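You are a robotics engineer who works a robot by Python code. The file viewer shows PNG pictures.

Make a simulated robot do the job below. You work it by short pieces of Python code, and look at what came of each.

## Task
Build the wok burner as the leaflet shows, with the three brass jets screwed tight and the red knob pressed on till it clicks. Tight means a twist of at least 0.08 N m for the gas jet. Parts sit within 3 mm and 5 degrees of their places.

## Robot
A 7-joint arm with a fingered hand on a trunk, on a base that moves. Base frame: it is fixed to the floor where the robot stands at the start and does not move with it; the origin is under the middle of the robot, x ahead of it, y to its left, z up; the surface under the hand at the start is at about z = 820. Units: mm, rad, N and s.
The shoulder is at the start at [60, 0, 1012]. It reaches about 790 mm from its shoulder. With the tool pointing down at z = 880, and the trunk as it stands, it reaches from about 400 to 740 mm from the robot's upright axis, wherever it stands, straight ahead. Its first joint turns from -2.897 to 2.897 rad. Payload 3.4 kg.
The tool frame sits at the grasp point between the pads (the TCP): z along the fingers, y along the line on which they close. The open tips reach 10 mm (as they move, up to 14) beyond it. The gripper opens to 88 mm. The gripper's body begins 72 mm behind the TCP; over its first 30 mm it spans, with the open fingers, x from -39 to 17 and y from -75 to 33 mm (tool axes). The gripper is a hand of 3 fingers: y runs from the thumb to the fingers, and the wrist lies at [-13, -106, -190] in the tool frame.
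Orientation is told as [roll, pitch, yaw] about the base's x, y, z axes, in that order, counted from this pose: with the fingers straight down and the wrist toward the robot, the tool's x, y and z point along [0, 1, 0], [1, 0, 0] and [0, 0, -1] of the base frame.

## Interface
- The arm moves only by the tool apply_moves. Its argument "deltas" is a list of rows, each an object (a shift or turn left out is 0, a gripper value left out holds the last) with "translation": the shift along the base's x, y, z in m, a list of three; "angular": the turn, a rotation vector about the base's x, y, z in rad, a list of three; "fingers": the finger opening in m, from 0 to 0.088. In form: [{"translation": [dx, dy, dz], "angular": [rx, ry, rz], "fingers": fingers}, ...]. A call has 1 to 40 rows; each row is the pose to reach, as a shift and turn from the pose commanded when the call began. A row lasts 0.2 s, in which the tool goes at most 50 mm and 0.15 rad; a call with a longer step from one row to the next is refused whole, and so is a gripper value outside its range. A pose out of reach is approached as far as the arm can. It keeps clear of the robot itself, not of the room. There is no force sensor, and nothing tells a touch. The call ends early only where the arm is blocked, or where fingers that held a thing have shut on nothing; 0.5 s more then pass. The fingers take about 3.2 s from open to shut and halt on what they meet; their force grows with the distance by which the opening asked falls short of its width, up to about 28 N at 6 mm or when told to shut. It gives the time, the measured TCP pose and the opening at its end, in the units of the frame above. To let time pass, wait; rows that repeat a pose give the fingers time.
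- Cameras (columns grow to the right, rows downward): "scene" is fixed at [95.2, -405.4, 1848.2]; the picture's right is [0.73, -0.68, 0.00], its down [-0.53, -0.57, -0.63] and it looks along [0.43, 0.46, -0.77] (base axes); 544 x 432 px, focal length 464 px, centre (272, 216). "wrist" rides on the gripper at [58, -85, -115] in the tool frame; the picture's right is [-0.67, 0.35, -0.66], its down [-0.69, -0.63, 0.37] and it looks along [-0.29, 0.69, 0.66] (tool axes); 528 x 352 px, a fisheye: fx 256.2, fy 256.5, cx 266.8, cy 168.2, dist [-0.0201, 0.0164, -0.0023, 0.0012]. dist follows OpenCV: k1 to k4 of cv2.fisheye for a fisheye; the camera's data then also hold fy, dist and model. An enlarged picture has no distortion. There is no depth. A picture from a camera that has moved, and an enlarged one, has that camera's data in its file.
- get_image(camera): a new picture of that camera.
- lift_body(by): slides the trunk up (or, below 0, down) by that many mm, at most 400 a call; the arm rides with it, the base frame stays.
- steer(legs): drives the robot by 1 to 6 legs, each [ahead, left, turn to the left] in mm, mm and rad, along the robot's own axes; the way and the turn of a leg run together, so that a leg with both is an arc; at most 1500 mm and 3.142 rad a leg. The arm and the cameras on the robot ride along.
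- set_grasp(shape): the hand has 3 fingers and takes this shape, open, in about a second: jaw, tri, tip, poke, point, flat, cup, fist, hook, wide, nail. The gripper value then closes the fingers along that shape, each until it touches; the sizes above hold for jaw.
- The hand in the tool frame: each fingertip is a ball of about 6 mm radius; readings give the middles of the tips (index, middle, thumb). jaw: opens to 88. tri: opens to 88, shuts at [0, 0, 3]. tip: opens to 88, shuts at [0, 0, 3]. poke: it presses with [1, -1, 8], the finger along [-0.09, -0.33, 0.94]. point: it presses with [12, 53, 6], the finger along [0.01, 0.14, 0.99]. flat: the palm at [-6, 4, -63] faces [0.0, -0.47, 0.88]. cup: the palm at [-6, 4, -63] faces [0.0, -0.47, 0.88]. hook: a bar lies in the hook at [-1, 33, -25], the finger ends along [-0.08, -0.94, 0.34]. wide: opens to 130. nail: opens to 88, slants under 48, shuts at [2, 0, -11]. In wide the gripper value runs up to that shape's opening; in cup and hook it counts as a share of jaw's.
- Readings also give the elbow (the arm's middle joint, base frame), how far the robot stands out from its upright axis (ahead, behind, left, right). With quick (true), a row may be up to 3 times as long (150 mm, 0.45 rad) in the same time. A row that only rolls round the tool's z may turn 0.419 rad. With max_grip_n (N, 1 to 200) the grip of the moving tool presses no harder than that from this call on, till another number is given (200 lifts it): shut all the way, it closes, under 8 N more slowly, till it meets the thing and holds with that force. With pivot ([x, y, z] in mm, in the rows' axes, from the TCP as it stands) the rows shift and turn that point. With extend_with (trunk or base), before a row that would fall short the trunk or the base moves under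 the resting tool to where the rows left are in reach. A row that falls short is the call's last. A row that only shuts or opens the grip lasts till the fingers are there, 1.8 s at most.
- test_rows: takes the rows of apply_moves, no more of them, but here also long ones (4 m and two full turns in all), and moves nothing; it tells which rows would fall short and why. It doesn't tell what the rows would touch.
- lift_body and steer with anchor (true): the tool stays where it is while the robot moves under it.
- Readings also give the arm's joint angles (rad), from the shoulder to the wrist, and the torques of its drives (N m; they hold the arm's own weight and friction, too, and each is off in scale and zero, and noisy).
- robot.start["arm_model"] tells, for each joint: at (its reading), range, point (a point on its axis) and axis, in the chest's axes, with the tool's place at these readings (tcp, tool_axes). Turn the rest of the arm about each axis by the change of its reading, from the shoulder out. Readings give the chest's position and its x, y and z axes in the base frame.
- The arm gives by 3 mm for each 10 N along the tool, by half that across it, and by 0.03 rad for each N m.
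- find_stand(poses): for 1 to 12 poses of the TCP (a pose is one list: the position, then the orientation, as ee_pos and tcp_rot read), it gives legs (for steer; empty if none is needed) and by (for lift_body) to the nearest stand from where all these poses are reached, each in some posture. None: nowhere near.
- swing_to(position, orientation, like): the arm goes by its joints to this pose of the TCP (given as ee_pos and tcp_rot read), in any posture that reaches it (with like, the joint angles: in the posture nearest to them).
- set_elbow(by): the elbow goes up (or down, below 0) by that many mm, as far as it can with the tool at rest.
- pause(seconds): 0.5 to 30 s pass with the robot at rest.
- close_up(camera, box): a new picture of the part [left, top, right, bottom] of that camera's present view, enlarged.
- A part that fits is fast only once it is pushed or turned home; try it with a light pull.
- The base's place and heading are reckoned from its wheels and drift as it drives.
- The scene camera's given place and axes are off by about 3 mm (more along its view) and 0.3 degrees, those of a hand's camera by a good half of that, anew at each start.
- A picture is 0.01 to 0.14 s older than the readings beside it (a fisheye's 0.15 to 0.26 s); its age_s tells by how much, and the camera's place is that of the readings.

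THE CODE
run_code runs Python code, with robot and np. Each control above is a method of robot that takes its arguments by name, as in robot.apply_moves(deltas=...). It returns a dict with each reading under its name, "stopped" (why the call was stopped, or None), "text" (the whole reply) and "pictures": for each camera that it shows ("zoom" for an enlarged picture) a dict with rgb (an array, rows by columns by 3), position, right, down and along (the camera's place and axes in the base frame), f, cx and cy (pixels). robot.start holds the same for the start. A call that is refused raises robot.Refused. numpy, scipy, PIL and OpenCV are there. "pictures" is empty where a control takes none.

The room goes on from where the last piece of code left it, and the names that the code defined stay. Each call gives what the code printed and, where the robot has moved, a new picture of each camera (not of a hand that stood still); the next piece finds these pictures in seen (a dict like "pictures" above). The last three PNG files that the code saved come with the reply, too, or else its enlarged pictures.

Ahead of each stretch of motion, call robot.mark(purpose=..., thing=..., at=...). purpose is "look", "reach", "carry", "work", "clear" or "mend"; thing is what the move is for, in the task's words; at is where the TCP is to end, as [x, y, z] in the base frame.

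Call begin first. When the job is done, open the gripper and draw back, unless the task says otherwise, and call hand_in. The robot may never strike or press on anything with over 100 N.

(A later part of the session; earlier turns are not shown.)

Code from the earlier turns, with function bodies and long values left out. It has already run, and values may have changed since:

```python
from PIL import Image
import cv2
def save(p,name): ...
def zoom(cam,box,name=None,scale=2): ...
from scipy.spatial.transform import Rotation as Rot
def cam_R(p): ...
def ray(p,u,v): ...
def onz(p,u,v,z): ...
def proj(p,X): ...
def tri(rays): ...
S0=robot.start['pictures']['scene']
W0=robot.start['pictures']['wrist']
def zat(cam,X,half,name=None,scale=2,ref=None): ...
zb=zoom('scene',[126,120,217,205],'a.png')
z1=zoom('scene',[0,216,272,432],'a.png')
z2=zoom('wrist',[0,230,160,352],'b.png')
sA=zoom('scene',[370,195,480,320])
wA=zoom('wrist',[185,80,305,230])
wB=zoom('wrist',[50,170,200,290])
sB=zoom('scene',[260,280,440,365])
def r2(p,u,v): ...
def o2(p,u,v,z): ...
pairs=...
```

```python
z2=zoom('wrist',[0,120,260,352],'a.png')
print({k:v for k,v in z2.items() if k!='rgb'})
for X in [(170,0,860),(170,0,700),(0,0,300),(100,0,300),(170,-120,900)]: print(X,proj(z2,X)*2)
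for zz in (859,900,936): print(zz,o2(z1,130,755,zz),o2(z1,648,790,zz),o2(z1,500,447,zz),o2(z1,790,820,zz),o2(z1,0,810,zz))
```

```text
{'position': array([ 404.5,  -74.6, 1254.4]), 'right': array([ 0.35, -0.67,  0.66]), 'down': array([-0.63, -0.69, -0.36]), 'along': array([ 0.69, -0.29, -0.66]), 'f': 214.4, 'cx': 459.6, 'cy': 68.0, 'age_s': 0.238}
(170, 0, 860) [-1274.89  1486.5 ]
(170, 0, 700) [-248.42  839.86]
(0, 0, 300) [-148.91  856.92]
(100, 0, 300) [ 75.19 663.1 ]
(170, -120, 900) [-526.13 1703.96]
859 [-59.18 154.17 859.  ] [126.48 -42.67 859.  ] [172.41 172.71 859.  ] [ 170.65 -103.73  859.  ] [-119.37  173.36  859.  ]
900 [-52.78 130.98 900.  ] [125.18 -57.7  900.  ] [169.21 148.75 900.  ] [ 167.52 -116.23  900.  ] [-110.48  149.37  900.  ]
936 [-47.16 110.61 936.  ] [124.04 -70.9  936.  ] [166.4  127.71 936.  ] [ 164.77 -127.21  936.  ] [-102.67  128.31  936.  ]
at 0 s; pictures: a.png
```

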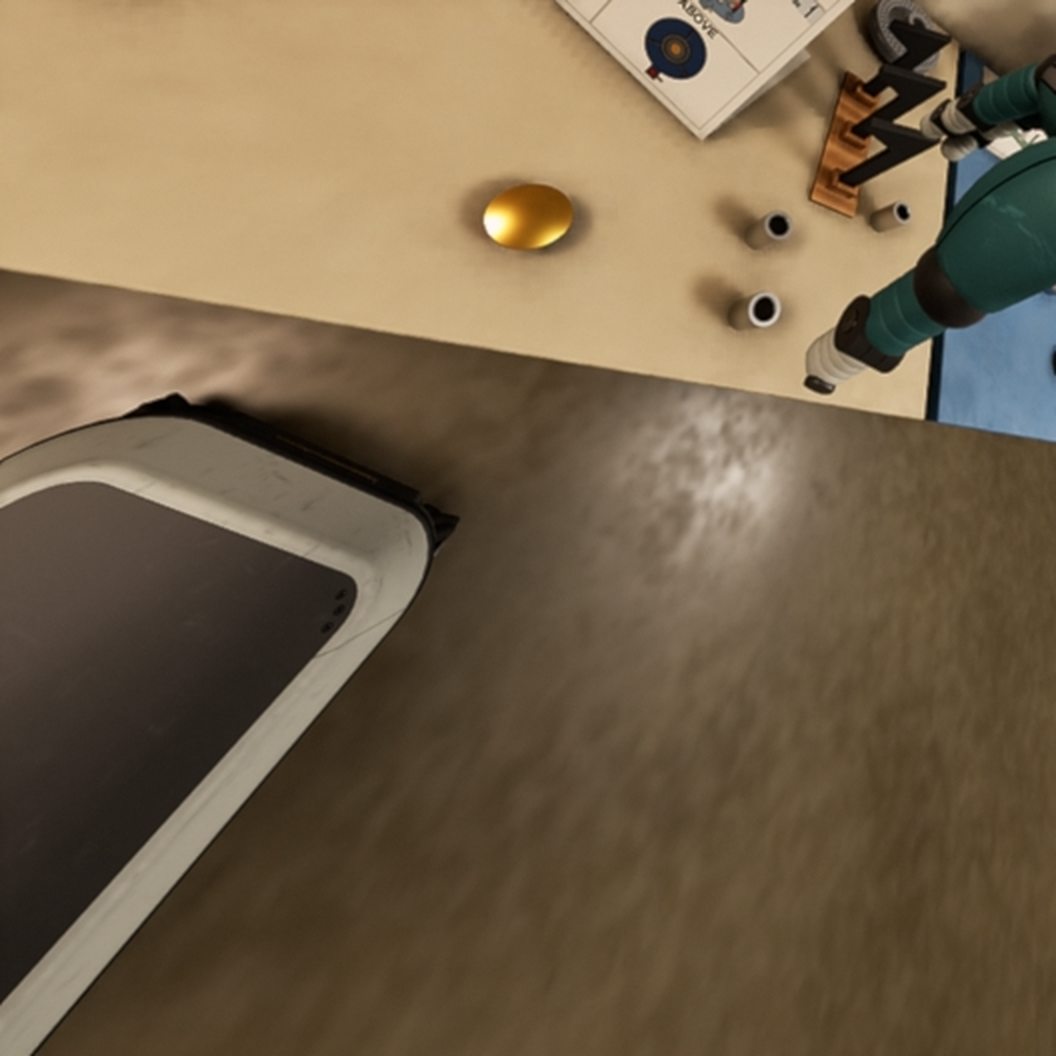

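```python
from scipy.spatial.transform import Slerp
from scipy.ndimage import gaussian_filter1d, map_coordinates, gaussian_filter
R0=np.array([[0,1,0],[1,0,0],[0,0,-1.]]).T
def Rrpy(rpy): return Rot.from_euler('xyz',rpy).as_matrix()@R0
def rpy_of(R): return Rot.from_matrix(R@R0.T).as_euler('xyz')
def Rz(a): return Rot.from_euler('z',a).as_matrix()
def Ryaw(deg): return Rz(np.radians(deg))@R0
class St: pass
st=St(); st.p=np.array(robot.start['ee_pos'],float); st.R=Rrpy([0,0,0]); st.g=88.; st.last=robot.start; st.log=[]
def plan(wps,p0=None,Rs=None,g0=None,v=42.,w=0.125,blend=25.,ease=True):
    # wps: (pos, R or None, opening or None); corners rounded, speed eased
    P=[np.array(st.p if p0 is None else p0,float)];RR=[st.R if Rs is None else Rs];G=[st.g if g0 is None else g0]
    for p,R,g in wps:
        P.append(np.array(p,float));RR.append(RR[-1] if R is None else R);G.append(G[-1] if g is None else g)
    P=np.array(P);T=[0]
    for i in range(1,len(P)):
        T.append(T[-1]+max(np.linalg.norm(P[i]-P[i-1])/v,Rot.from_matrix(RR[i]@RR[i-1].T).magnitude()/w,0.05))
    T=np.array(T);N=800;t=np.linspace(0,T[-1],N)
    X=np.stack([np.interp(t,T,P[:,k]) for k in range(3)],1);Q=Slerp(T,Rot.from_matrix(RR))(np.clip(t,0,T[-1])).as_quat()
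    for i in range(1,N):
        if Q[i]@Q[i-1]<0:Q[i]*=-1
    if len(wps)>1 and blend>0:
        sg=min(blend/v/T[-1]*N,N/5)
        def sm(A):
            E=np.concatenate([2*A[0]-A[:0:-1],A,2*A[-1]-A[-2::-1]]);return gaussian_filter1d(E,sg,axis=0)[N-1:2*N-1]
        X=sm(X);Q=sm(Q)
    n=int(np.ceil(T[-1]))+(2 if ease and T[-1]>1 else 0)
    sp=np.ones(n)
    if ease and n>=4: sp[[0,-1]]=1/3;sp[[1,-2]]=2/3
    s=np.cumsum(sp)/sp.sum()*T[-1]
    out=[]
    for si in s:
        q=np.array([np.interp(si,t,Q[:,k]) for k in range(4)])
        out.append((np.array([np.interp(si,t,X[:,k]) for k in range(3)]),Rot.from_quat(q).as_matrix(),float(np.interp(si,T,G))))
    return out
def rows_of(poses):
    rows=[];g=st.g
    for p,R,gg in poses:
        r={'translation':((p-st.p)/1000).tolist(),'angular':Rot.from_matrix(R@st.R.T).as_rotvec().tolist()}
        if gg is not None and abs(gg-g)>1e-6: r['fingers']=float(np.clip(gg,0,130))/1000; g=gg
        rows.append(r)
    return rows
def report(r):
    st.last=r; e=np.array(r['ee_pos'])-st.p; er=Rot.from_matrix(Rrpy(r['tcp_rot'])@st.R.T).as_rotvec()
    st.log.append((st.p.copy(),st.R.copy(),{k:v for k,v in r.items() if k!='pictures'}))
    print('t',r['time_s'],'stop',r['stopped'],'pos',r['ee_pos'],'err',e,'rpy',np.degrees(r['tcp_rot']),'rerr',np.degrees(er),'g',r['gripper_width'])
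    print('   q',r['joint angles'],'tau',r['joint torques'],'tips',r['fingertips'])
def run(poses,**kw):
    r=robot.apply_moves(deltas=rows_of(poses),**kw)
    gs=[g for _,_,g in poses if g is not None]
    if gs: st.g=gs[-1]
    st.p=np.array(poses[-1][0],float); st.R=poses[-1][1]
    report(r)
    if r['stopped']: print(r['text'])
    return r
def go(wps,g=None,v=42.,w=0.125,blend=25.,**kw):
    ps=plan(wps,v=v,w=w,blend=blend)
    if g is not None: ps=[(p,R,g) for p,R,_ in ps]
    return run(ps,**kw)
def test(wps,**kw):
    ps=plan(wps,**kw); print(len(ps),'rows',robot.test_rows(deltas=rows_of(ps))['text'])
AM=robot.start['arm_model']; qa=np.array(AM['at']); qr=np.array(AM['range']); AP=np.array(AM['point']); AX=np.array(AM['axis']); AX/=np.linalg.norm(AX,axis=1)[:,None]
def fk(q):
    R=np.eye(3);t=np.zeros(3);pts=[];axs=[]
    for i in range(7):
        pts.append(R@AP[i]+t);axs.append(R@AX[i]);Ri=Rot.from_rotvec(AX[i]*(q[i]-qa[i])).as_matrix()
        t=t+R@(AP[i]-Ri@AP[i]);R=R@Ri
    return R@np.array(AM['tcp'])+t,R@np.array(AM['tool_axes']).T,np.array(pts),np.array(axs)
for q4 in (0.035,0.2,0.3,0.5,1,2,2.56):
    q=qa.copy();q[3]=q4;print(q4,np.linalg.norm(fk(q)[2][5]-AP[1]))
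ZT=808
e1=o2(z1,198,32,ZT);e2=o2(sB,690,848,ZT);print(e1,e2,np.degrees(np.arctan2(e2[0]-e1[0],e1[1]-e2[1])))
zw=zoom('wrist',[0,85,20,145],'a.png')
print({k:v for k,v in zw.items() if k!='rgb'})
```

```text
0.035 572.0782208505091
0.2 574.9768054038568
0.3 574.8444716960695
0.5 570.3057616717388
1 534.4666408453645
2 368.58659462466716
2.56 234.3401183239047
[189.93 626.31 808.  ] [ 497.93 -304.74  808.  ] 18.304801022158884
{'position': array([ 404.5,  -74.6, 1254.4]), 'right': array([ 0.35, -0.67,  0.66]), 'down': array([-0.63, -0.69, -0.36]), 'along': array([ 0.69, -0.29, -0.66]), 'f': 1208.1, 'cx': 2259.5, 'cy': 693.8, 'age_s': 0.238}
at 0 s; pictures: a.png
```

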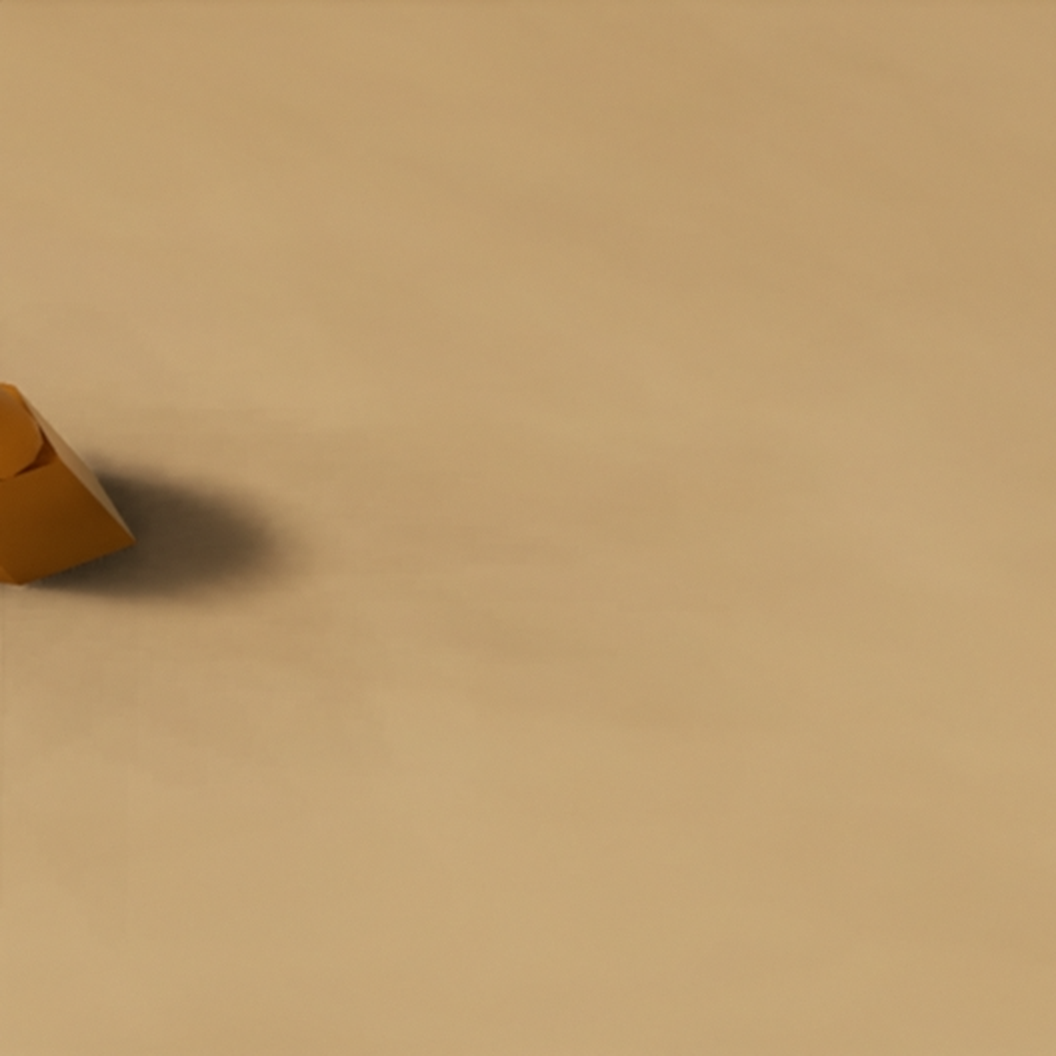

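```python
a=o2(zw,134,542,ZT);b=o2(zw,20,585,ZT);d=a-b;n=np.array([-d[1],d[0],0])/np.linalg.norm(d)
print(a,b,np.linalg.norm(d),np.degrees(np.arctan2(n[1],n[0])),(a+b)/2+n*np.linalg.norm(d)*.866)
V0={}
for n_,(u,v) in dict(jetA=(92,218),jetB=(188,218),base=(172,160),cap=(281,302),t12=(352,330),t3=(410,305),ring=(440,228),sup=(410,265),lf1=(260,190),lf2=(300,120),lf3=(360,195)).items():
    V0[n_]=zoom('scene',[u-45,v-36,u+45,v+36])
V0w={}
for n_,(u,v) in dict(cap=(80,207),t12=(180,240),t3=(240,205),ring=(258,115),sup=(240,160),lf1=(140,135),lf2=(240,55),lf3=(80,50)).items():
    V0w[n_]=zoom('wrist',[u-44,v-44,u+44,v+44])
save(V0['jetB'],'a.png')
```

```text
[477.55 227.85 808.  ] [468.99 226.33 808.  ] 8.695644949746459 100.09523996439526 [471.95 234.5  808.  ]
at 0 s; pictures: a.png
```

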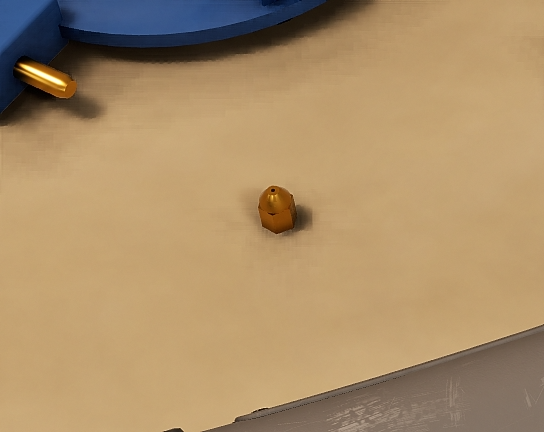

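```python
robot.mark(purpose='reach',thing='brass jet',at=[472,234,822])
r=go([((472,215,990),Ryaw(40),None),((472,234,900),None,None)],g=40,blend=50)
V1s=zat('scene',(472,234,820),45,'a.png');V1w=zat('wrist',(472,234,820),44,'b.png')
```

```text
t 4.0 stop None pos [469.9, 233.7, 900.7] err [-2.1 -0.3  0.7] rpy [-0.23  0.17 39.82] rerr [-0.29 -0.02 -0.18] g 39.5
   q [-0.267, 0.283, 0.185, 1.946, 0.353, 0.309, -0.571] tau [0.42, -10.2, -0.17, -4.71, 0.15, -0.18, 0.07] tips [[4.4, 25.7, 3.1], [-8.2, 25.8, 2.8], [0.0, -26.7, 1.8]]
at 4 s; pictures: scene, wrist, a.png, b.png
```

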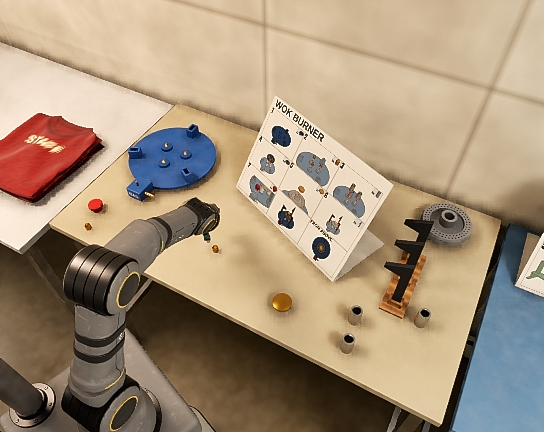

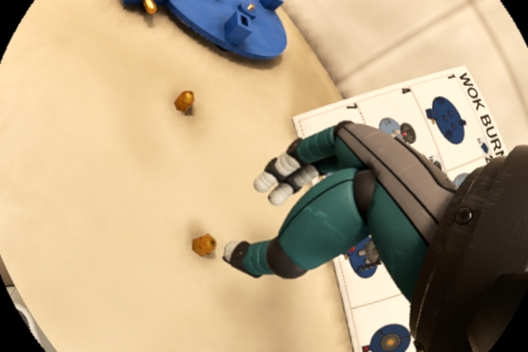

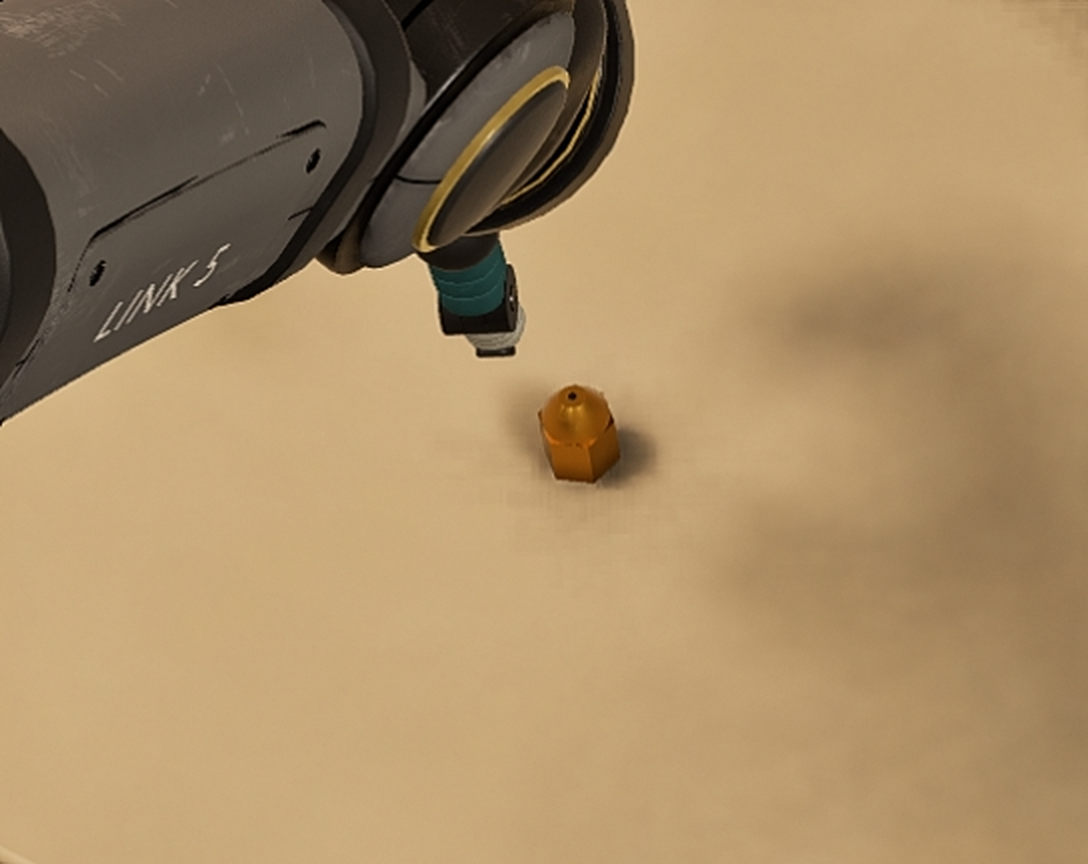

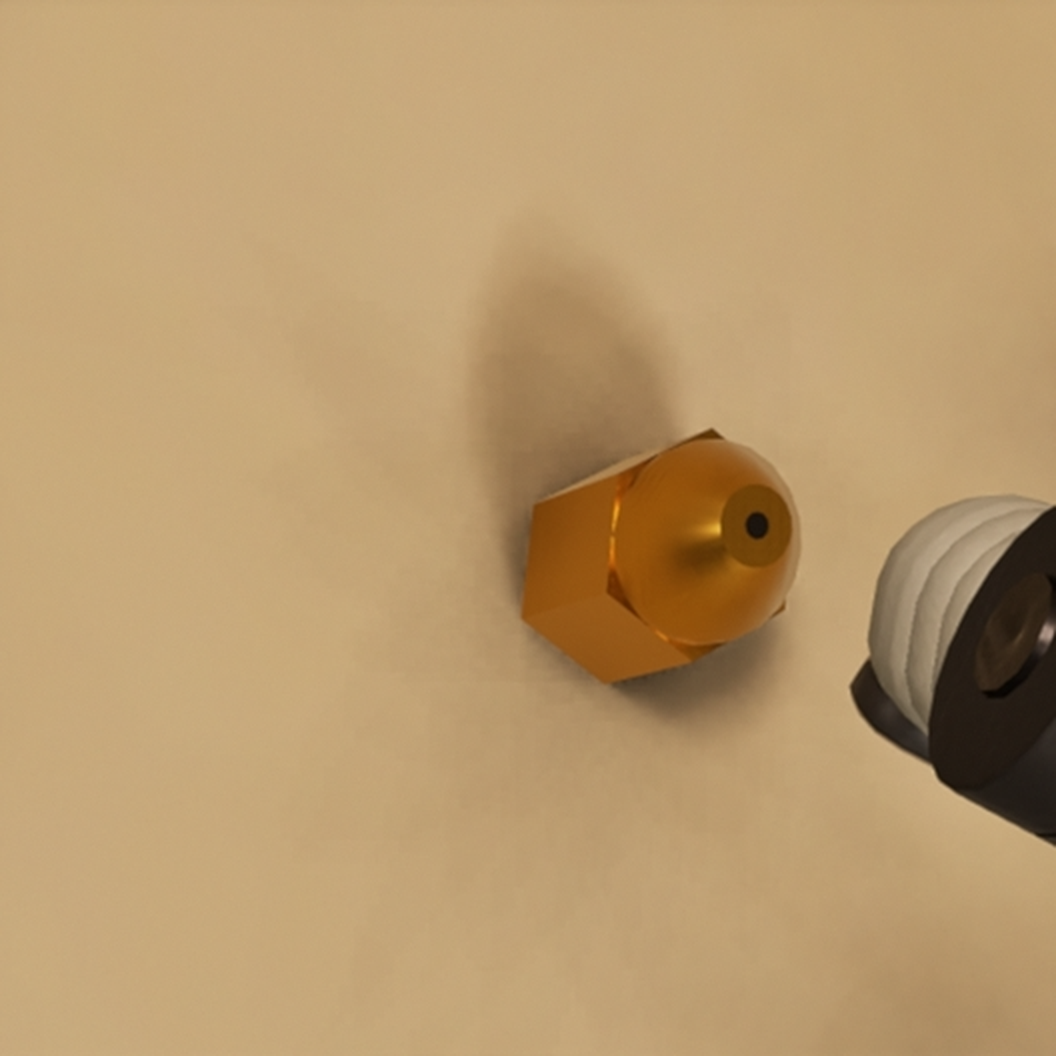

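```python
W1=robot.get_image(camera='wrist')['pictures']['wrist']; rd1=st.last
V1b=zoom('wrist',[140,58,228,146],'a.png');V1c=zoom('wrist',[190,0,290,80],'b.png');V1f=zoom('wrist',[215,140,335,275],'c.png')
V1l=[zoom('wrist',b) for b in ([280,80,400,170],[390,60,510,170],[325,230,430,352])]
print(tri([r2(V1s,572,396),r2(V1w,757,525)]))
print(tri([r2(V1s,556,478),r2(V1w,523,618)]));print(tri([r2(V1s,595,483),r2(V1w,607,684),r2(zw,20,585)]))
Rm=Rrpy(rd1['tcp_rot']);pm=np.array(rd1['ee_pos'])
print('cam in tool',Rm.T@(W1['position']-pm));print(np.round(Rm.T@cam_R(W1),4).tolist())
for t in rd1['fingertips']: print(proj(V1f,pm+Rm@np.array(t))*2)
print(rd1['chest position'],V1s['position'],np.round(cam_R(V1s),4).tolist())
```

```text
(array([475.77, 225.99, 837.93]), [np.float64(0.22088223301189716), np.float64(0.22088223301179669)])
(array([467.14, 224.56, 815.8 ]), [np.float64(0.5289424319036536), np.float64(0.5289424319034578)])
(array([469.45, 216.8 , 820.69]), [np.float64(2.7487648530911875), np.float64(0.9769685793426343), np.float64(2.4697712179932134)])
cam in tool [  57.72  -83.08 -115.08]
[[-0.6719, -0.6838, -0.2847], [0.3474, -0.6304, 0.6942], [-0.6542, 0.3675, 0.6611]]
[419.74 334.15]
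[514.19 422.56]
[207.69 864.46]
[-1.2, 0.5, 1012.5] [  95.2 -405.4 1848.2] [[0.7313, -0.5286, 0.4312], [-0.6821, -0.5666, 0.4622], [0.0, -0.6321, -0.7749]]
at 4 s; pictures: a.png, b.png, c.png
```

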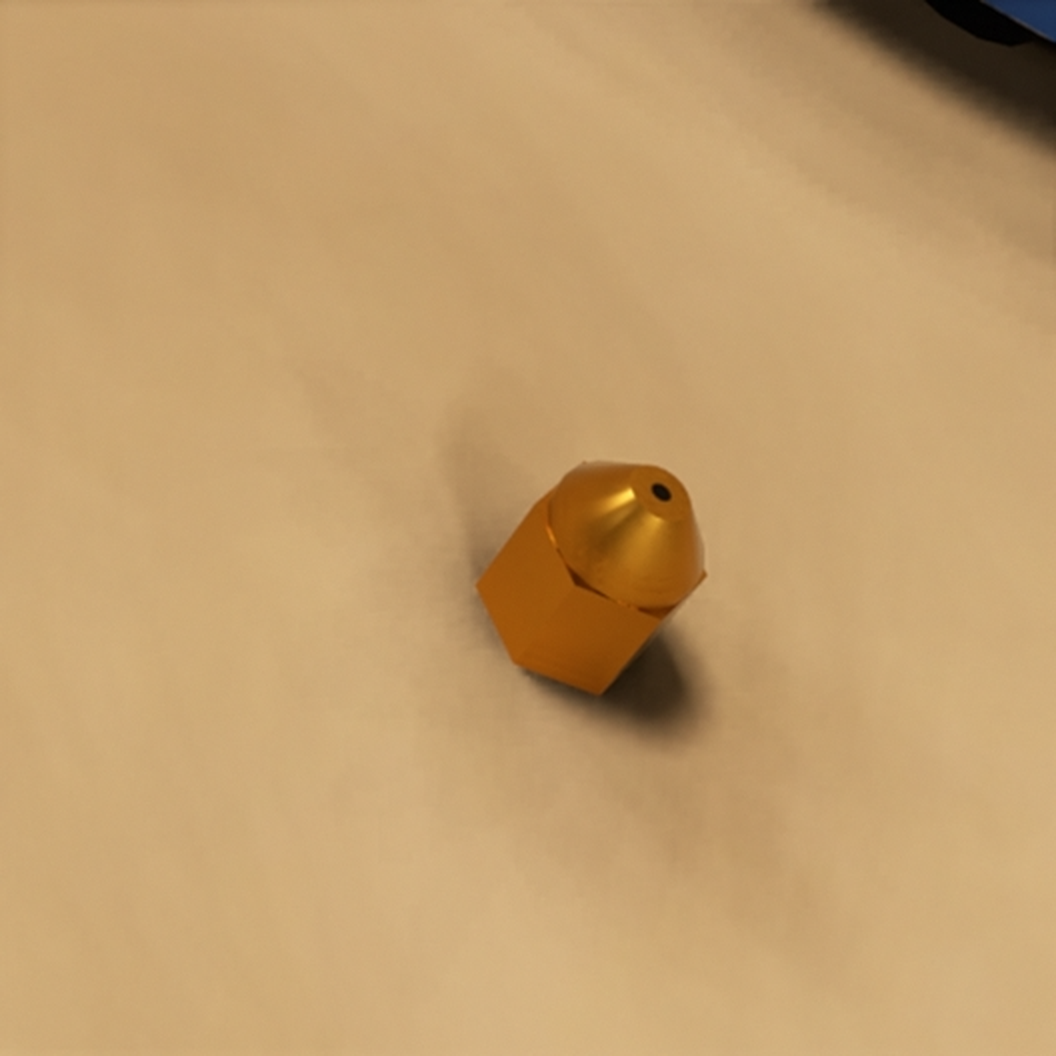

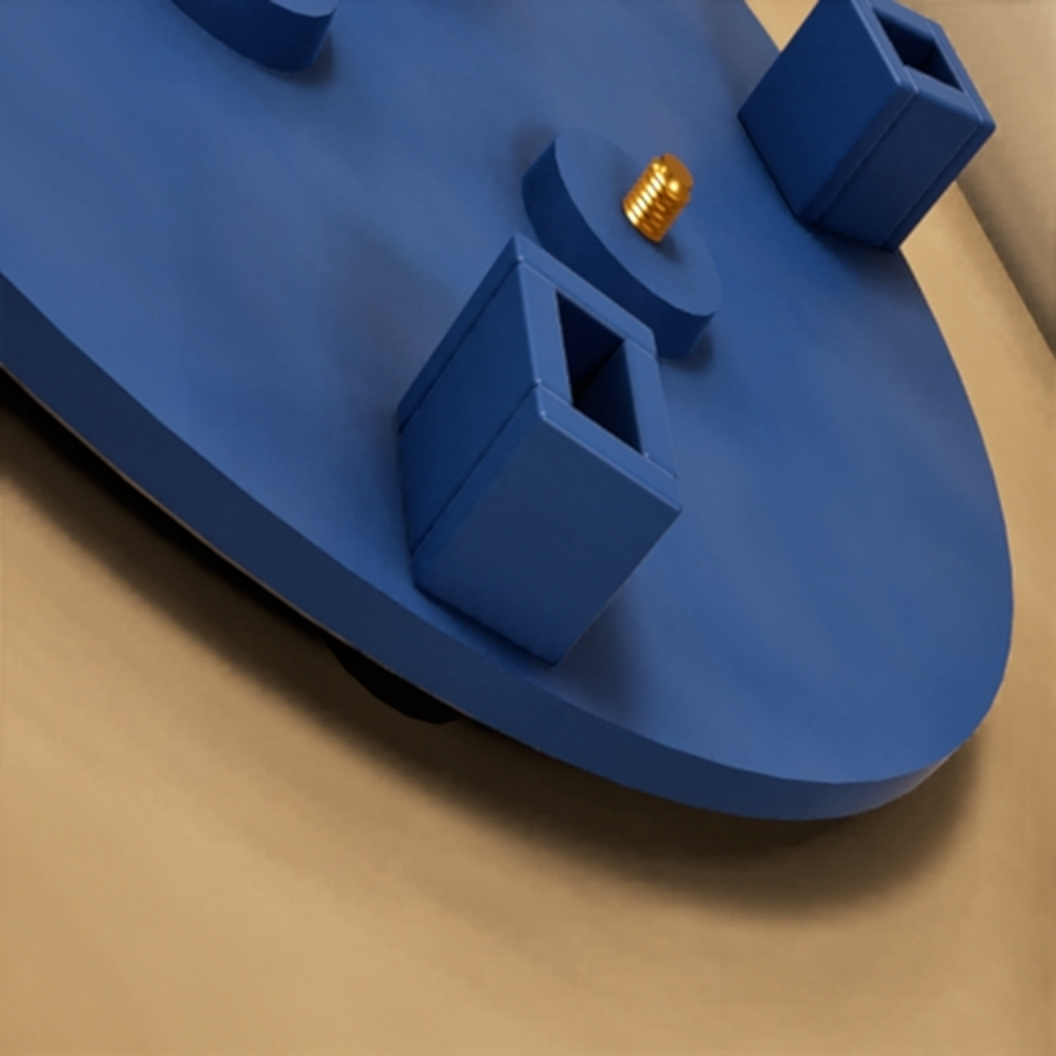

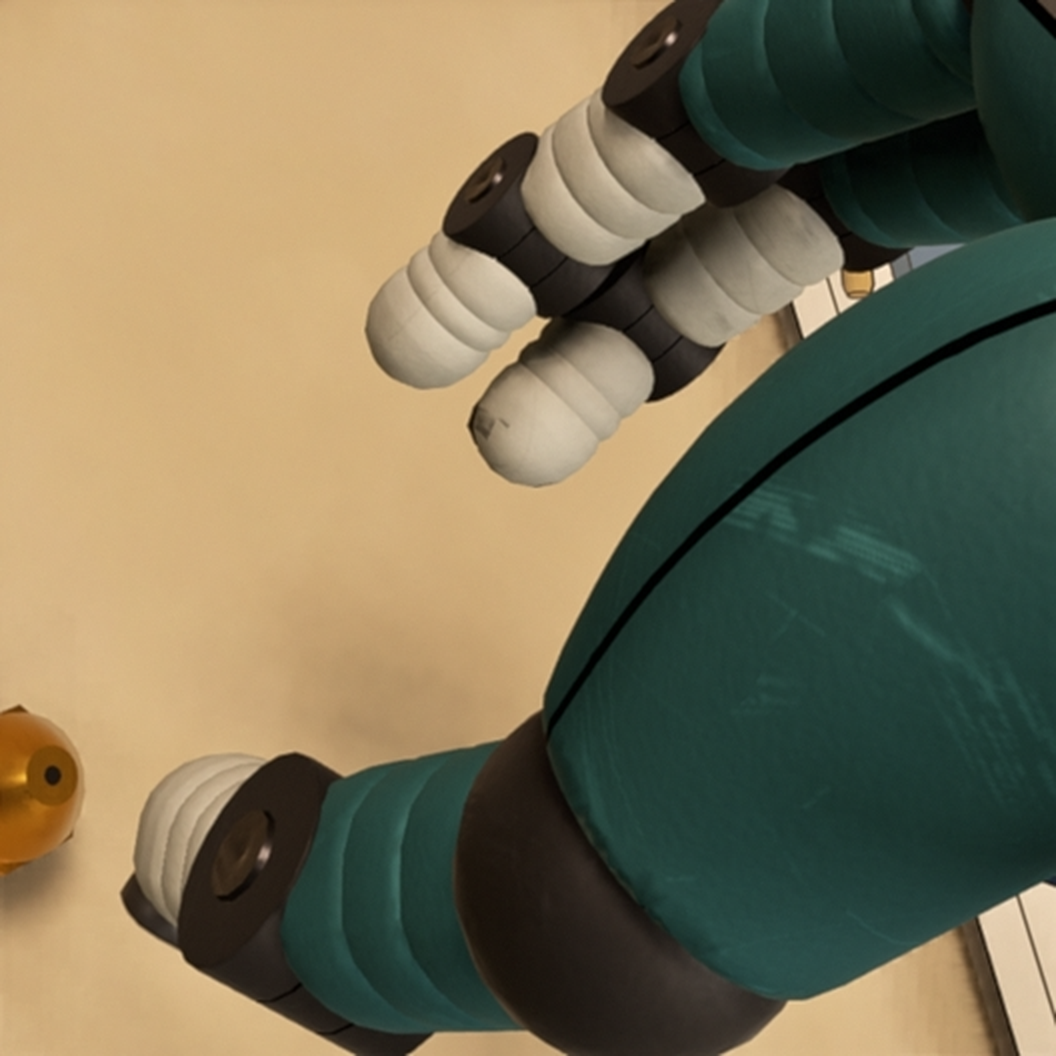

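```python
V1sl=[zoom('scene',[u-45,v-36,u+45,v+36]) for u,v in [(275,190),(300,135),(355,195),(320,245)]]
def gray(p): return cv2.cvtColor(np.asarray(p['rgb']).astype(np.uint8),cv2.COLOR_RGB2GRAY).astype(np.float32)
Lo=onz(S0,236,186,814);Lr=onz(S0,333,281,814);Lt=np.array([785.,-67,1079])
ex=(Lr-Lo);Lw=np.linalg.norm(ex);ex/=Lw;ey=Lt-Lr;ey-=ex*(ey@ex);Lh=np.linalg.norm(ey);ey/=Lh;print(Lo,Lr,Lw,Lh)
res=0.4
gx,gy=np.meshgrid(np.arange(-15,Lw+15,res),np.arange(Lh+15,-15,-res));LG=Lo+gx[...,None]*ex+gy[...,None]*ey
def warp(p,G=None):
    G=LG if G is None else G
    uv=(proj(p,G)-0.5).astype(np.float32)
    return cv2.remap(gray(p),uv[...,0],uv[...,1],cv2.INTER_CUBIC,borderMode=cv2.BORDER_CONSTANT,borderValue=np.nan)
def mosaic(ps):
    M=None
    for p in ps:
        w=warp(p);m=np.isfinite(w);w0=np.where(m,w,0)
        lo=gaussian_filter(w0,8)/np.maximum(gaussian_filter(m*1.,8),1e-3); w=np.where(m,w0/np.maximum(lo,1),np.nan)
        M=w if M is None else np.where(np.isfinite(M),M,w)
    return gaussian_filter(np.nan_to_num(M,nan=1.),1.0).astype(np.float32)
Ms=mosaic(V1sl);Mw0=mosaic([V0w[k] for k in('lf1','lf2','lf3')]);Mw1=mosaic(V1l)
LP=cv2.goodFeaturesToTrack(Ms,120,0.08,35,blockSize=11).reshape(-1,2).astype(int)
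def match(Ma,Mb,x,y,h=22,s=26,th=0.88):
    if min(x,y)<h+s or x>=Ma.shape[1]-h-s or y>=Ma.shape[0]-h-s: return None
    c=cv2.matchTemplate(Mb[y-h-s:y+h+s+1,x-h-s:x+h+s+1],Ma[y-h:y+h+1,x-h:x+h+1],cv2.TM_CCOEFF_NORMED)
    j,i=np.unravel_index(c.argmax(),c.shape)
    if c[j,i]<th or min(i,j)==0 or max(i,j)==2*s: return None
    dx=0.5*(c[j,i-1]-c[j,i+1])/(c[j,i-1]-2*c[j,i]+c[j,i+1]);dy=0.5*(c[j-1,i]-c[j+1,i])/(c[j-1,i]-2*c[j,i]+c[j+1,i])
    return x+i-s+dx,y+j-s+dy
def Lpt(x,y): return Lo+(-15+x*res)*ex+(Lh+15-y*res)*ey
def orth(M):
    U,_,Vt=np.linalg.svd(M);return U@Vt
VIEWS={};OBS=[]
def addview(n,p,cam,stand): VIEWS[n]=dict(p=np.array(p['position'],float),R=orth(cam_R(p)),cam=cam,stand=stand)
def ob(pt,view,p,u,v,s=2): OBS.append((pt,view,np.array([(u/s-p['cx'])/p['f'],(v/s-p['cy'])/p['f'],1.])))
def obX(pt,view,X): V=VIEWS[view];c=(X-V['p'])@V['R'];OBS.append((pt,view,c/c[2]))
addview('s0',S0,'scene',0);addview('w0',W0,'wrist',0);addview('w1',W1,'wrist',0)
for k,(x,y) in enumerate(LP):
    m0=match(Ms,Mw0,x,y);m1=match(Ms,Mw1,x,y)
    if m0 or m1: obX(f'L{k}','s0',Lpt(x,y))
    if m0: obX(f'L{k}','w0',Lpt(*m0))
    if m1: obX(f'L{k}','w1',Lpt(*m1))
from collections import Counter
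print(Counter(o[1] for o in OBS))
Image.fromarray(np.clip(np.stack([Ms,Mw0,Mw1],-1)*200,0,255).astype(np.uint8)).save('a.png')
def crop(p,u,v,h,name,sc=8):
    im=Image.fromarray(np.asarray(p['rgb']).astype(np.uint8)).crop((u-h,v-h,u+h,v+h)).resize((2*h*sc,2*h*sc),Image.BICUBIC);im.save(name)
crop(V0['jetB'],276,210,40,'b.png',10);crop(V1s,290,216,40,'c.png',10)
```

```text
[670.94 371.91 814.  ] [638.14 -54.17 814.  ] 427.34253184984476 303.2389191966451
Counter({'s0': 68, 'w0': 52, 'w1': 22})
at 4 s; pictures: a.png, b.png, c.png
```

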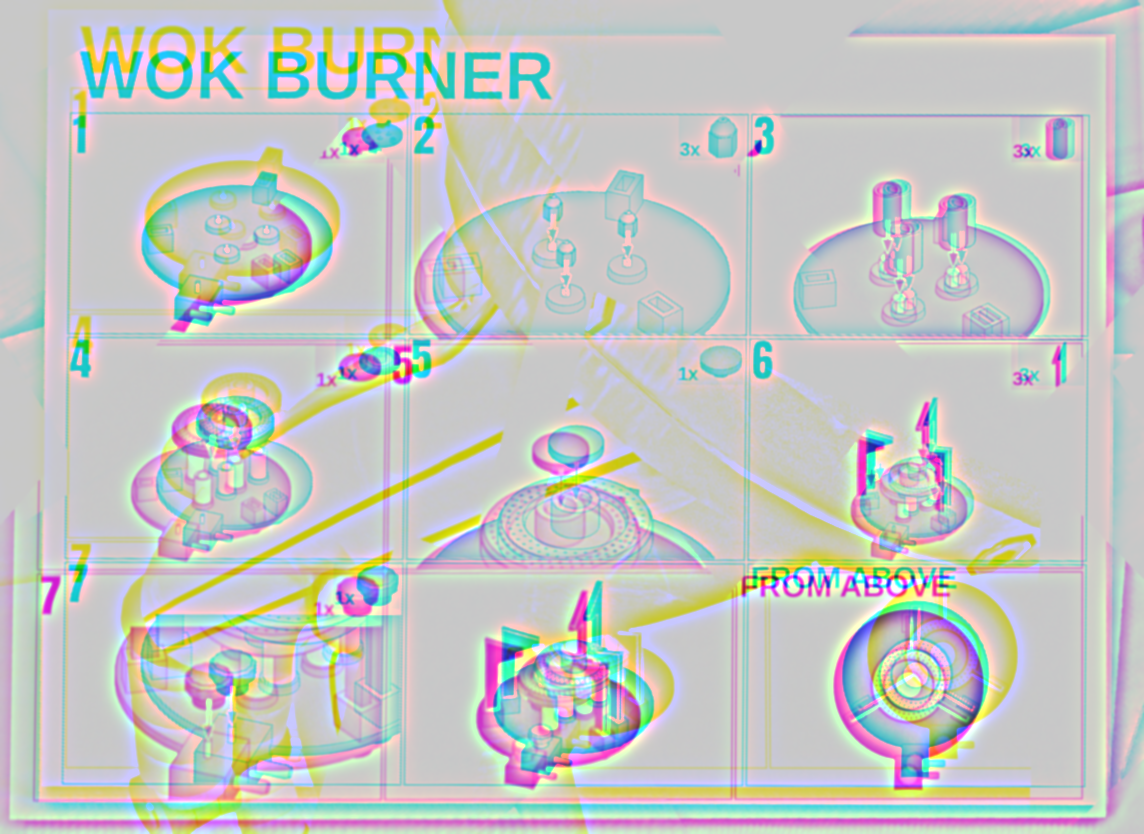

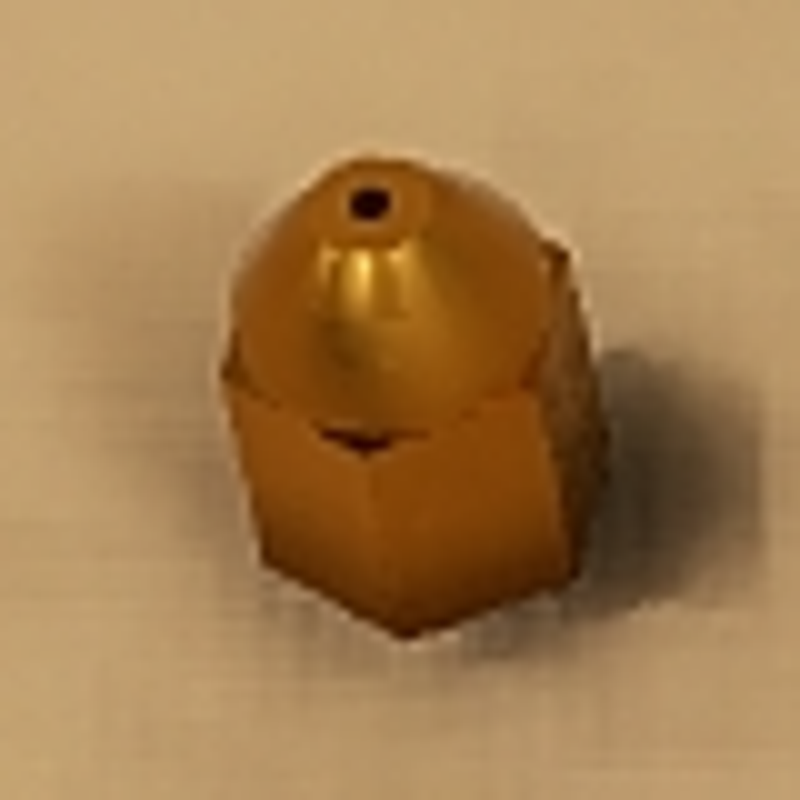

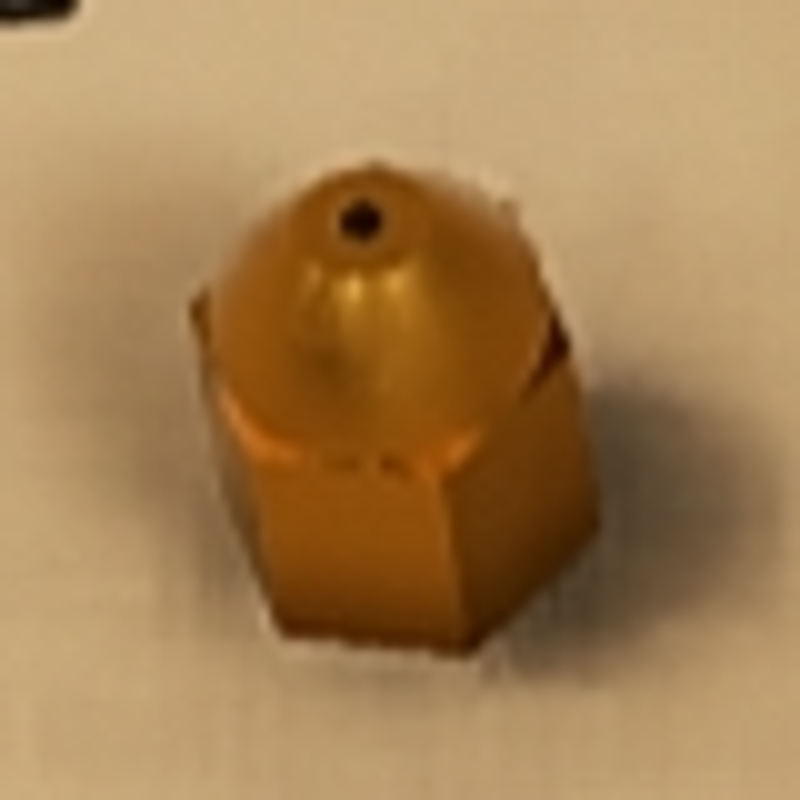

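```python
from scipy.sparse import lil_matrix
# named parameters: name -> [value array, prior mean, prior sigma]
PAR={}
def par(n,v,s): PAR[n]=[np.atleast_1d(np.array(v,float)),np.atleast_1d(np.array(v,float)),np.broadcast_to(np.array(s,float),np.atleast_1d(v).shape).copy()]
par('scene',[0]*6,[3,3,8,.3,.3,.3]);par('wrist',[0]*6,[1.8,1.8,3.5,.18,.18,.18]);par('zt',815,20);par('jetdim',[8.7,14,23],5)
par('jetC',[476,226,10],30);par('jetB',[488,368,55],30)
def pv(n): return PAR[n][0]
def rv(d): return cv2.Rodrigues(np.radians(np.array(d,float)))[0]
def campose(vn):
    V=VIEWS[vn];e=pv(V['cam']);p=V['p']+V['R']@e[:3];R=V['R']@rv(e[3:])
    if 'v_'+vn in PAR: n=pv('v_'+vn);p=p+n[:3];R=rv(n[3:])@R
    if V['stand']:
        s=pv(f"st{V['stand']}");Q=rv([0,0,s[2]]);c=STC[V['stand']];p=Q@(p-c)+c+[s[0],s[1],0];R=Q@R
    return p,R
STC={}
def point(n):
    if isinstance(n,tuple): return MODELS[n[0]](*n[1:])
    return pv('P'+n),['P'+n]
def m_jet(j,kind,k=0):
    x,y,a=pv(j);Rr,hh,ht=pv('jetdim');z=pv('zt')[0];dep=[j,'jetdim','zt']
    if kind=='hole': return np.array([x,y,z+ht]),dep
    a=np.radians(a+60*k);return np.array([x+Rr*np.cos(a),y+Rr*np.sin(a),z+(hh if kind=='top' else 0)]),dep
def m_tab(n): return np.array([*pv('T'+n),pv('zt')[0]]),['T'+n,'zt']
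MODELS={'jet':m_jet,'tab':m_tab}
def obray(o):
    p,R=campose(o[1]);d=R@o[2];return p,d/np.linalg.norm(d)
def objet(j,kind,view,p,u,v,s=2,k=None):
    ob(None,view,p,u,v,s);o=OBS.pop();c,d=obray(o)
    if k is None: k=min(range(6),key=lambda k:np.linalg.norm(np.cross(m_jet(j,kind,k)[0]-c,d)))
    OBS.append((('jet',j,kind,k),view,o[2]))
SIG={'scene':0.0003,'wrist':0.0006}
def obres(o,cp=None):
    p,R=campose(o[1]) if cp is None else cp;c=(point(o[0])[0]-p)@R
    return (c/np.linalg.norm(c)-o[2]/np.linalg.norm(o[2]))/SIG[VIEWS[o[1]]['cam']]
def BA(it=8,show=True,fixed=()):
    for n in {o[0] for o in OBS if isinstance(o[0],str)}:
        if 'P'+n not in PAR: par('P'+n,tri([obray(o) for o in OBS if o[0]==n])[0],200)
    deps=[[d for d in point(o[0])[1]+[VIEWS[o[1]]['cam'],'v_'+o[1],f"st{VIEWS[o[1]]['stand']}"] if d in PAR and d not in fixed] for o in OBS]
    names=sorted({d for D in deps for d in D});off={};N=0
    for n in names: off[n]=N;N+=len(pv(n))
    by={n:[i for i,D in enumerate(deps) if n in D] for n in names}
    for t in range(it):
        CP={v:campose(v) for v in VIEWS}
        r=np.array([obres(o,CP[o[1]]) for o in OBS]);J=np.zeros((len(OBS),3,N))
        for n in names:
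            iscam=n in('scene','wrist') or n.startswith('v_') or (n.startswith('st') and n[2:].isdigit())
            for k in range(len(pv(n))):
                pv(n)[k]+=1e-4
                C2={v:campose(v) for v in {OBS[i][1] for i in by[n]}} if iscam else CP
                for i in by[n]: J[i,:,off[n]+k]=(obres(OBS[i],C2[OBS[i][1]])-r[i])/1e-4
                pv(n)[k]-=1e-4
        e=np.linalg.norm(r,axis=1);c=max(2.5,40/3**t);w=1/np.sqrt(1+(e/c)**2)
        Jw=(J*w[:,None,None]).reshape(-1,N);rw=(r*w[:,None]).ravel()
        pw=np.concatenate([1/PAR[n][2]**2 for n in names]);pr=np.concatenate([PAR[n][0]-PAR[n][1] for n in names])
        H=Jw.T@Jw+np.diag(pw);dx=-np.linalg.solve(H,Jw.T@rw+pw*pr)
        for n in names: pv(n)[:]+=dx[off[n]:off[n]+len(pv(n))]
    sd=np.sqrt(np.diag(np.linalg.inv(H)))
    print('obs',len(OBS),'median res',np.median(e),'outliers',[(OBS[i][0],OBS[i][1],round(e[i],1)) for i in np.where(e>4)[0] if not str(OBS[i][0]).startswith('L')],sum(e>4))
    for n in names:
        if (show is True and not n.startswith('P')) or (show is not True and n in show): print(n,pv(n),'+-',sd[off[n]:off[n]+len(pv(n))])
for v in('w0','w1'): par('v_'+v,[0]*6,[.7,.7,.7,.1,.1,.1])
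cB=lambda u,v:(236+u/10,170+v/10);cC=lambda u,v:(250+u/10,176+v/10)
objet('jetB','hole','s0',V0['jetB'],*cB(369,203),s=1,k=0);objet('jetB','hole','w1',V1b,661,492,k=0)
objet('jetC','hole','s0',V1s,*cC(361,220),s=1,k=0);objet('jetC','hole','w1',V1w,757,525,k=0)
for k,uv in [(2,(263,568)),(3,(406,640)),(4,(577,583))]: objet('jetB','bot','s0',V0['jetB'],*cB(*uv),s=1,k=k)
for k,uv in [(2,(221,376)),(3,(368,452))]: objet('jetB','top','s0',V0['jetB'],*cB(*uv),s=1,k=k)
for k,uv in [(3,(280,636)),(4,(470,656)),(5,(601,530))]: objet('jetC','bot','s0',V1s,*cC(*uv),s=1,k=k)
for k,uv in [(2,(534,505)),(3,(522,617)),(4,(607,684))]: objet('jetC','bot','w1',V1w,*uv,k=k)
for k,uv in [(1,(713,428)),(3,(607,591)),(5,(785,611))]: objet('jetC','top','w1',V1w,*uv,k=k)
for k,uv in [(4,(20,585)),(5,(134,542))]: objet('jetC','bot','w0',zw,*uv,k=k)
for k,uv in [(2,(476,586)),(3,(513,662)),(4,(599,696))]: objet('jetB','bot','w1',V1b,*uv,k=k)
for k,uv in [(3,(576,585)),(4,(662,618)),(5,(708,574))]: objet('jetB','top','w1',V1b,*uv,k=k)
for k,v in pairs.items():
    if k in('cap','rack FL top','rack FR top'): continue
    ob(k,'s0',*v[0]);ob(k,'w0',*v[1])
ob('studR','s0',zb,684,317);ob('studR','w1',V1c,677,169)
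ob('sk1','s0',zb,692,550);ob('sk1','w1',V1c,573,405);ob('sk2','s0',zb,728,537);ob('sk2','w1',V1c,643,454);ob('sk3','s0',zb,659,503);ob('sk3','w1',V1c,556,288)
BA()
```

```text
obs 202 median res 0.11881997198002972 outliers [('sup1 heel top far', 's0', np.float64(5.3))] 1
jetB [485.55 363.58  43.83] +- [2.4  2.08 0.62]
jetC [471.86 226.75   9.07] +- [2.22 1.7  0.42]
jetdim [ 8.55 14.02 21.97] +- [0.06 0.16 0.21]
scene [-0.81 -0.62 10.72 -0.   -0.22  0.08] +- [2.15 2.05 3.17 0.11 0.11 0.14]
v_w0 [ 0.29 -0.13  0.23  0.08  0.02 -0.04] +- [0.64 0.67 0.66 0.08 0.09 0.08]
v_w1 [-0.29  0.05 -0.21 -0.04 -0.05  0.  ] +- [0.65 0.68 0.67 0.08 0.09 0.08]
wrist [-0.13 -0.87  0.65 -0.05 -0.    0.11] +- [1.57 1.36 2.46 0.13 0.11 0.12]
zt [821.91] +- [2.87]
at 4 s; pictures: none, as the robot has not moved
```

```python
MP=np.array([58,-85,-115.]);MR=orth(Rrpy(robot.start['tcp_rot']).T@cam_R(W0)+Rrpy(rd1['tcp_rot']).T@cam_R(W1))
def tool_from_cam(p):
    R=orth(cam_R(p))@MR.T;return np.array(p['position'])-R@MP,R
for Wp,rd in((W0,robot.start),(W1,rd1)):
    p,R=tool_from_cam(Wp);print(p,np.degrees(rpy_of(R)),rd['ee_pos'],np.degrees(rd['tcp_rot']))
def cor(p,vn):
    q=dict(p);c,R=campose(vn);q['position']=c;q['right'],q['down'],q['along']=R.T;return q
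PAR['zt'][1][:]=820;PAR['zt'][2][:]=2;BA(4)
Rg=Ryaw(39);J=np.array([*pv('jetC')[:2],0])
tgt=J-Rg@np.array([-1.7,-0.2,0])+[0.8,0,857]
r=go([(tgt,Rg,None)],g=32,v=20)
W2=r['pictures']['wrist'] if 'wrist' in r['pictures'] else robot.get_image(camera='wrist')['pictures']['wrist']
print(r['pictures'].keys())
V2=zat('wrist',J+[0,0,840],44,'a.png');V2b=zat('wrist',[*pv('jetB')[:2],830],44,'b.png')
p,R=tool_from_cam(V2);print(p-st.p,np.degrees(rpy_of(R)))
```

```text
[ 489.42 -132.77 1139.42] [-0.13  0.07  0.06] [490.5, -133.7, 1141.5] [-0.06  0.11  0.06]
[471.4  234.76 900.64] [-0.16  0.21 39.82] [469.9, 233.7, 900.7] [-0.23  0.17 39.82]
obs 202 median res 0.14433742687556148 outliers [] 0
jetB [486.09 363.99  43.82] +- [2.16 1.96 0.62]
jetC [472.39 227.     9.07] +- [1.98 1.65 0.42]
jetdim [ 8.56 14.04 22.01] +- [0.06 0.16 0.21]
scene [-0.49 -0.27 10.76  0.   -0.21  0.08] +- [2.04 2.   3.17 0.11 0.11 0.14]
v_w0 [ 0.28 -0.12  0.29  0.08  0.02 -0.04] +- [0.64 0.67 0.65 0.08 0.09 0.08]
v_w1 [-0.29  0.06 -0.33 -0.04 -0.05  0.  ] +- [0.65 0.68 0.64 0.08 0.09 0.08]
wrist [-0.46 -0.82  1.59 -0.06 -0.01  0.11] +- [1.44 1.35 1.71 0.13 0.11 0.12]
zt [820.67] +- [1.65]
t 5.4 stop None pos [472.9, 228.2, 858.1] err [ 0.63 -0.24  1.1 ] rpy [-0.29  0.17 39.25] rerr [-0.33 -0.05  0.25] g 29.3
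   q [-0.192, 0.38, 0.257, 1.983, 0.405, 0.182, -0.66] tau [0.11, -9.85, 0.06, -4.26, 0.07, -0.29, 0.06] tips [[5.1, 22.6, 3.0], [-8.9, 22.0, 4.8], [0.4, -22.5, 2.3]]
dict_keys([])
[-0.95  1.43 -0.64] [-0.24  0.2  39.22]
at 5 s; pictures: scene, wrist, a.png, b.png
```

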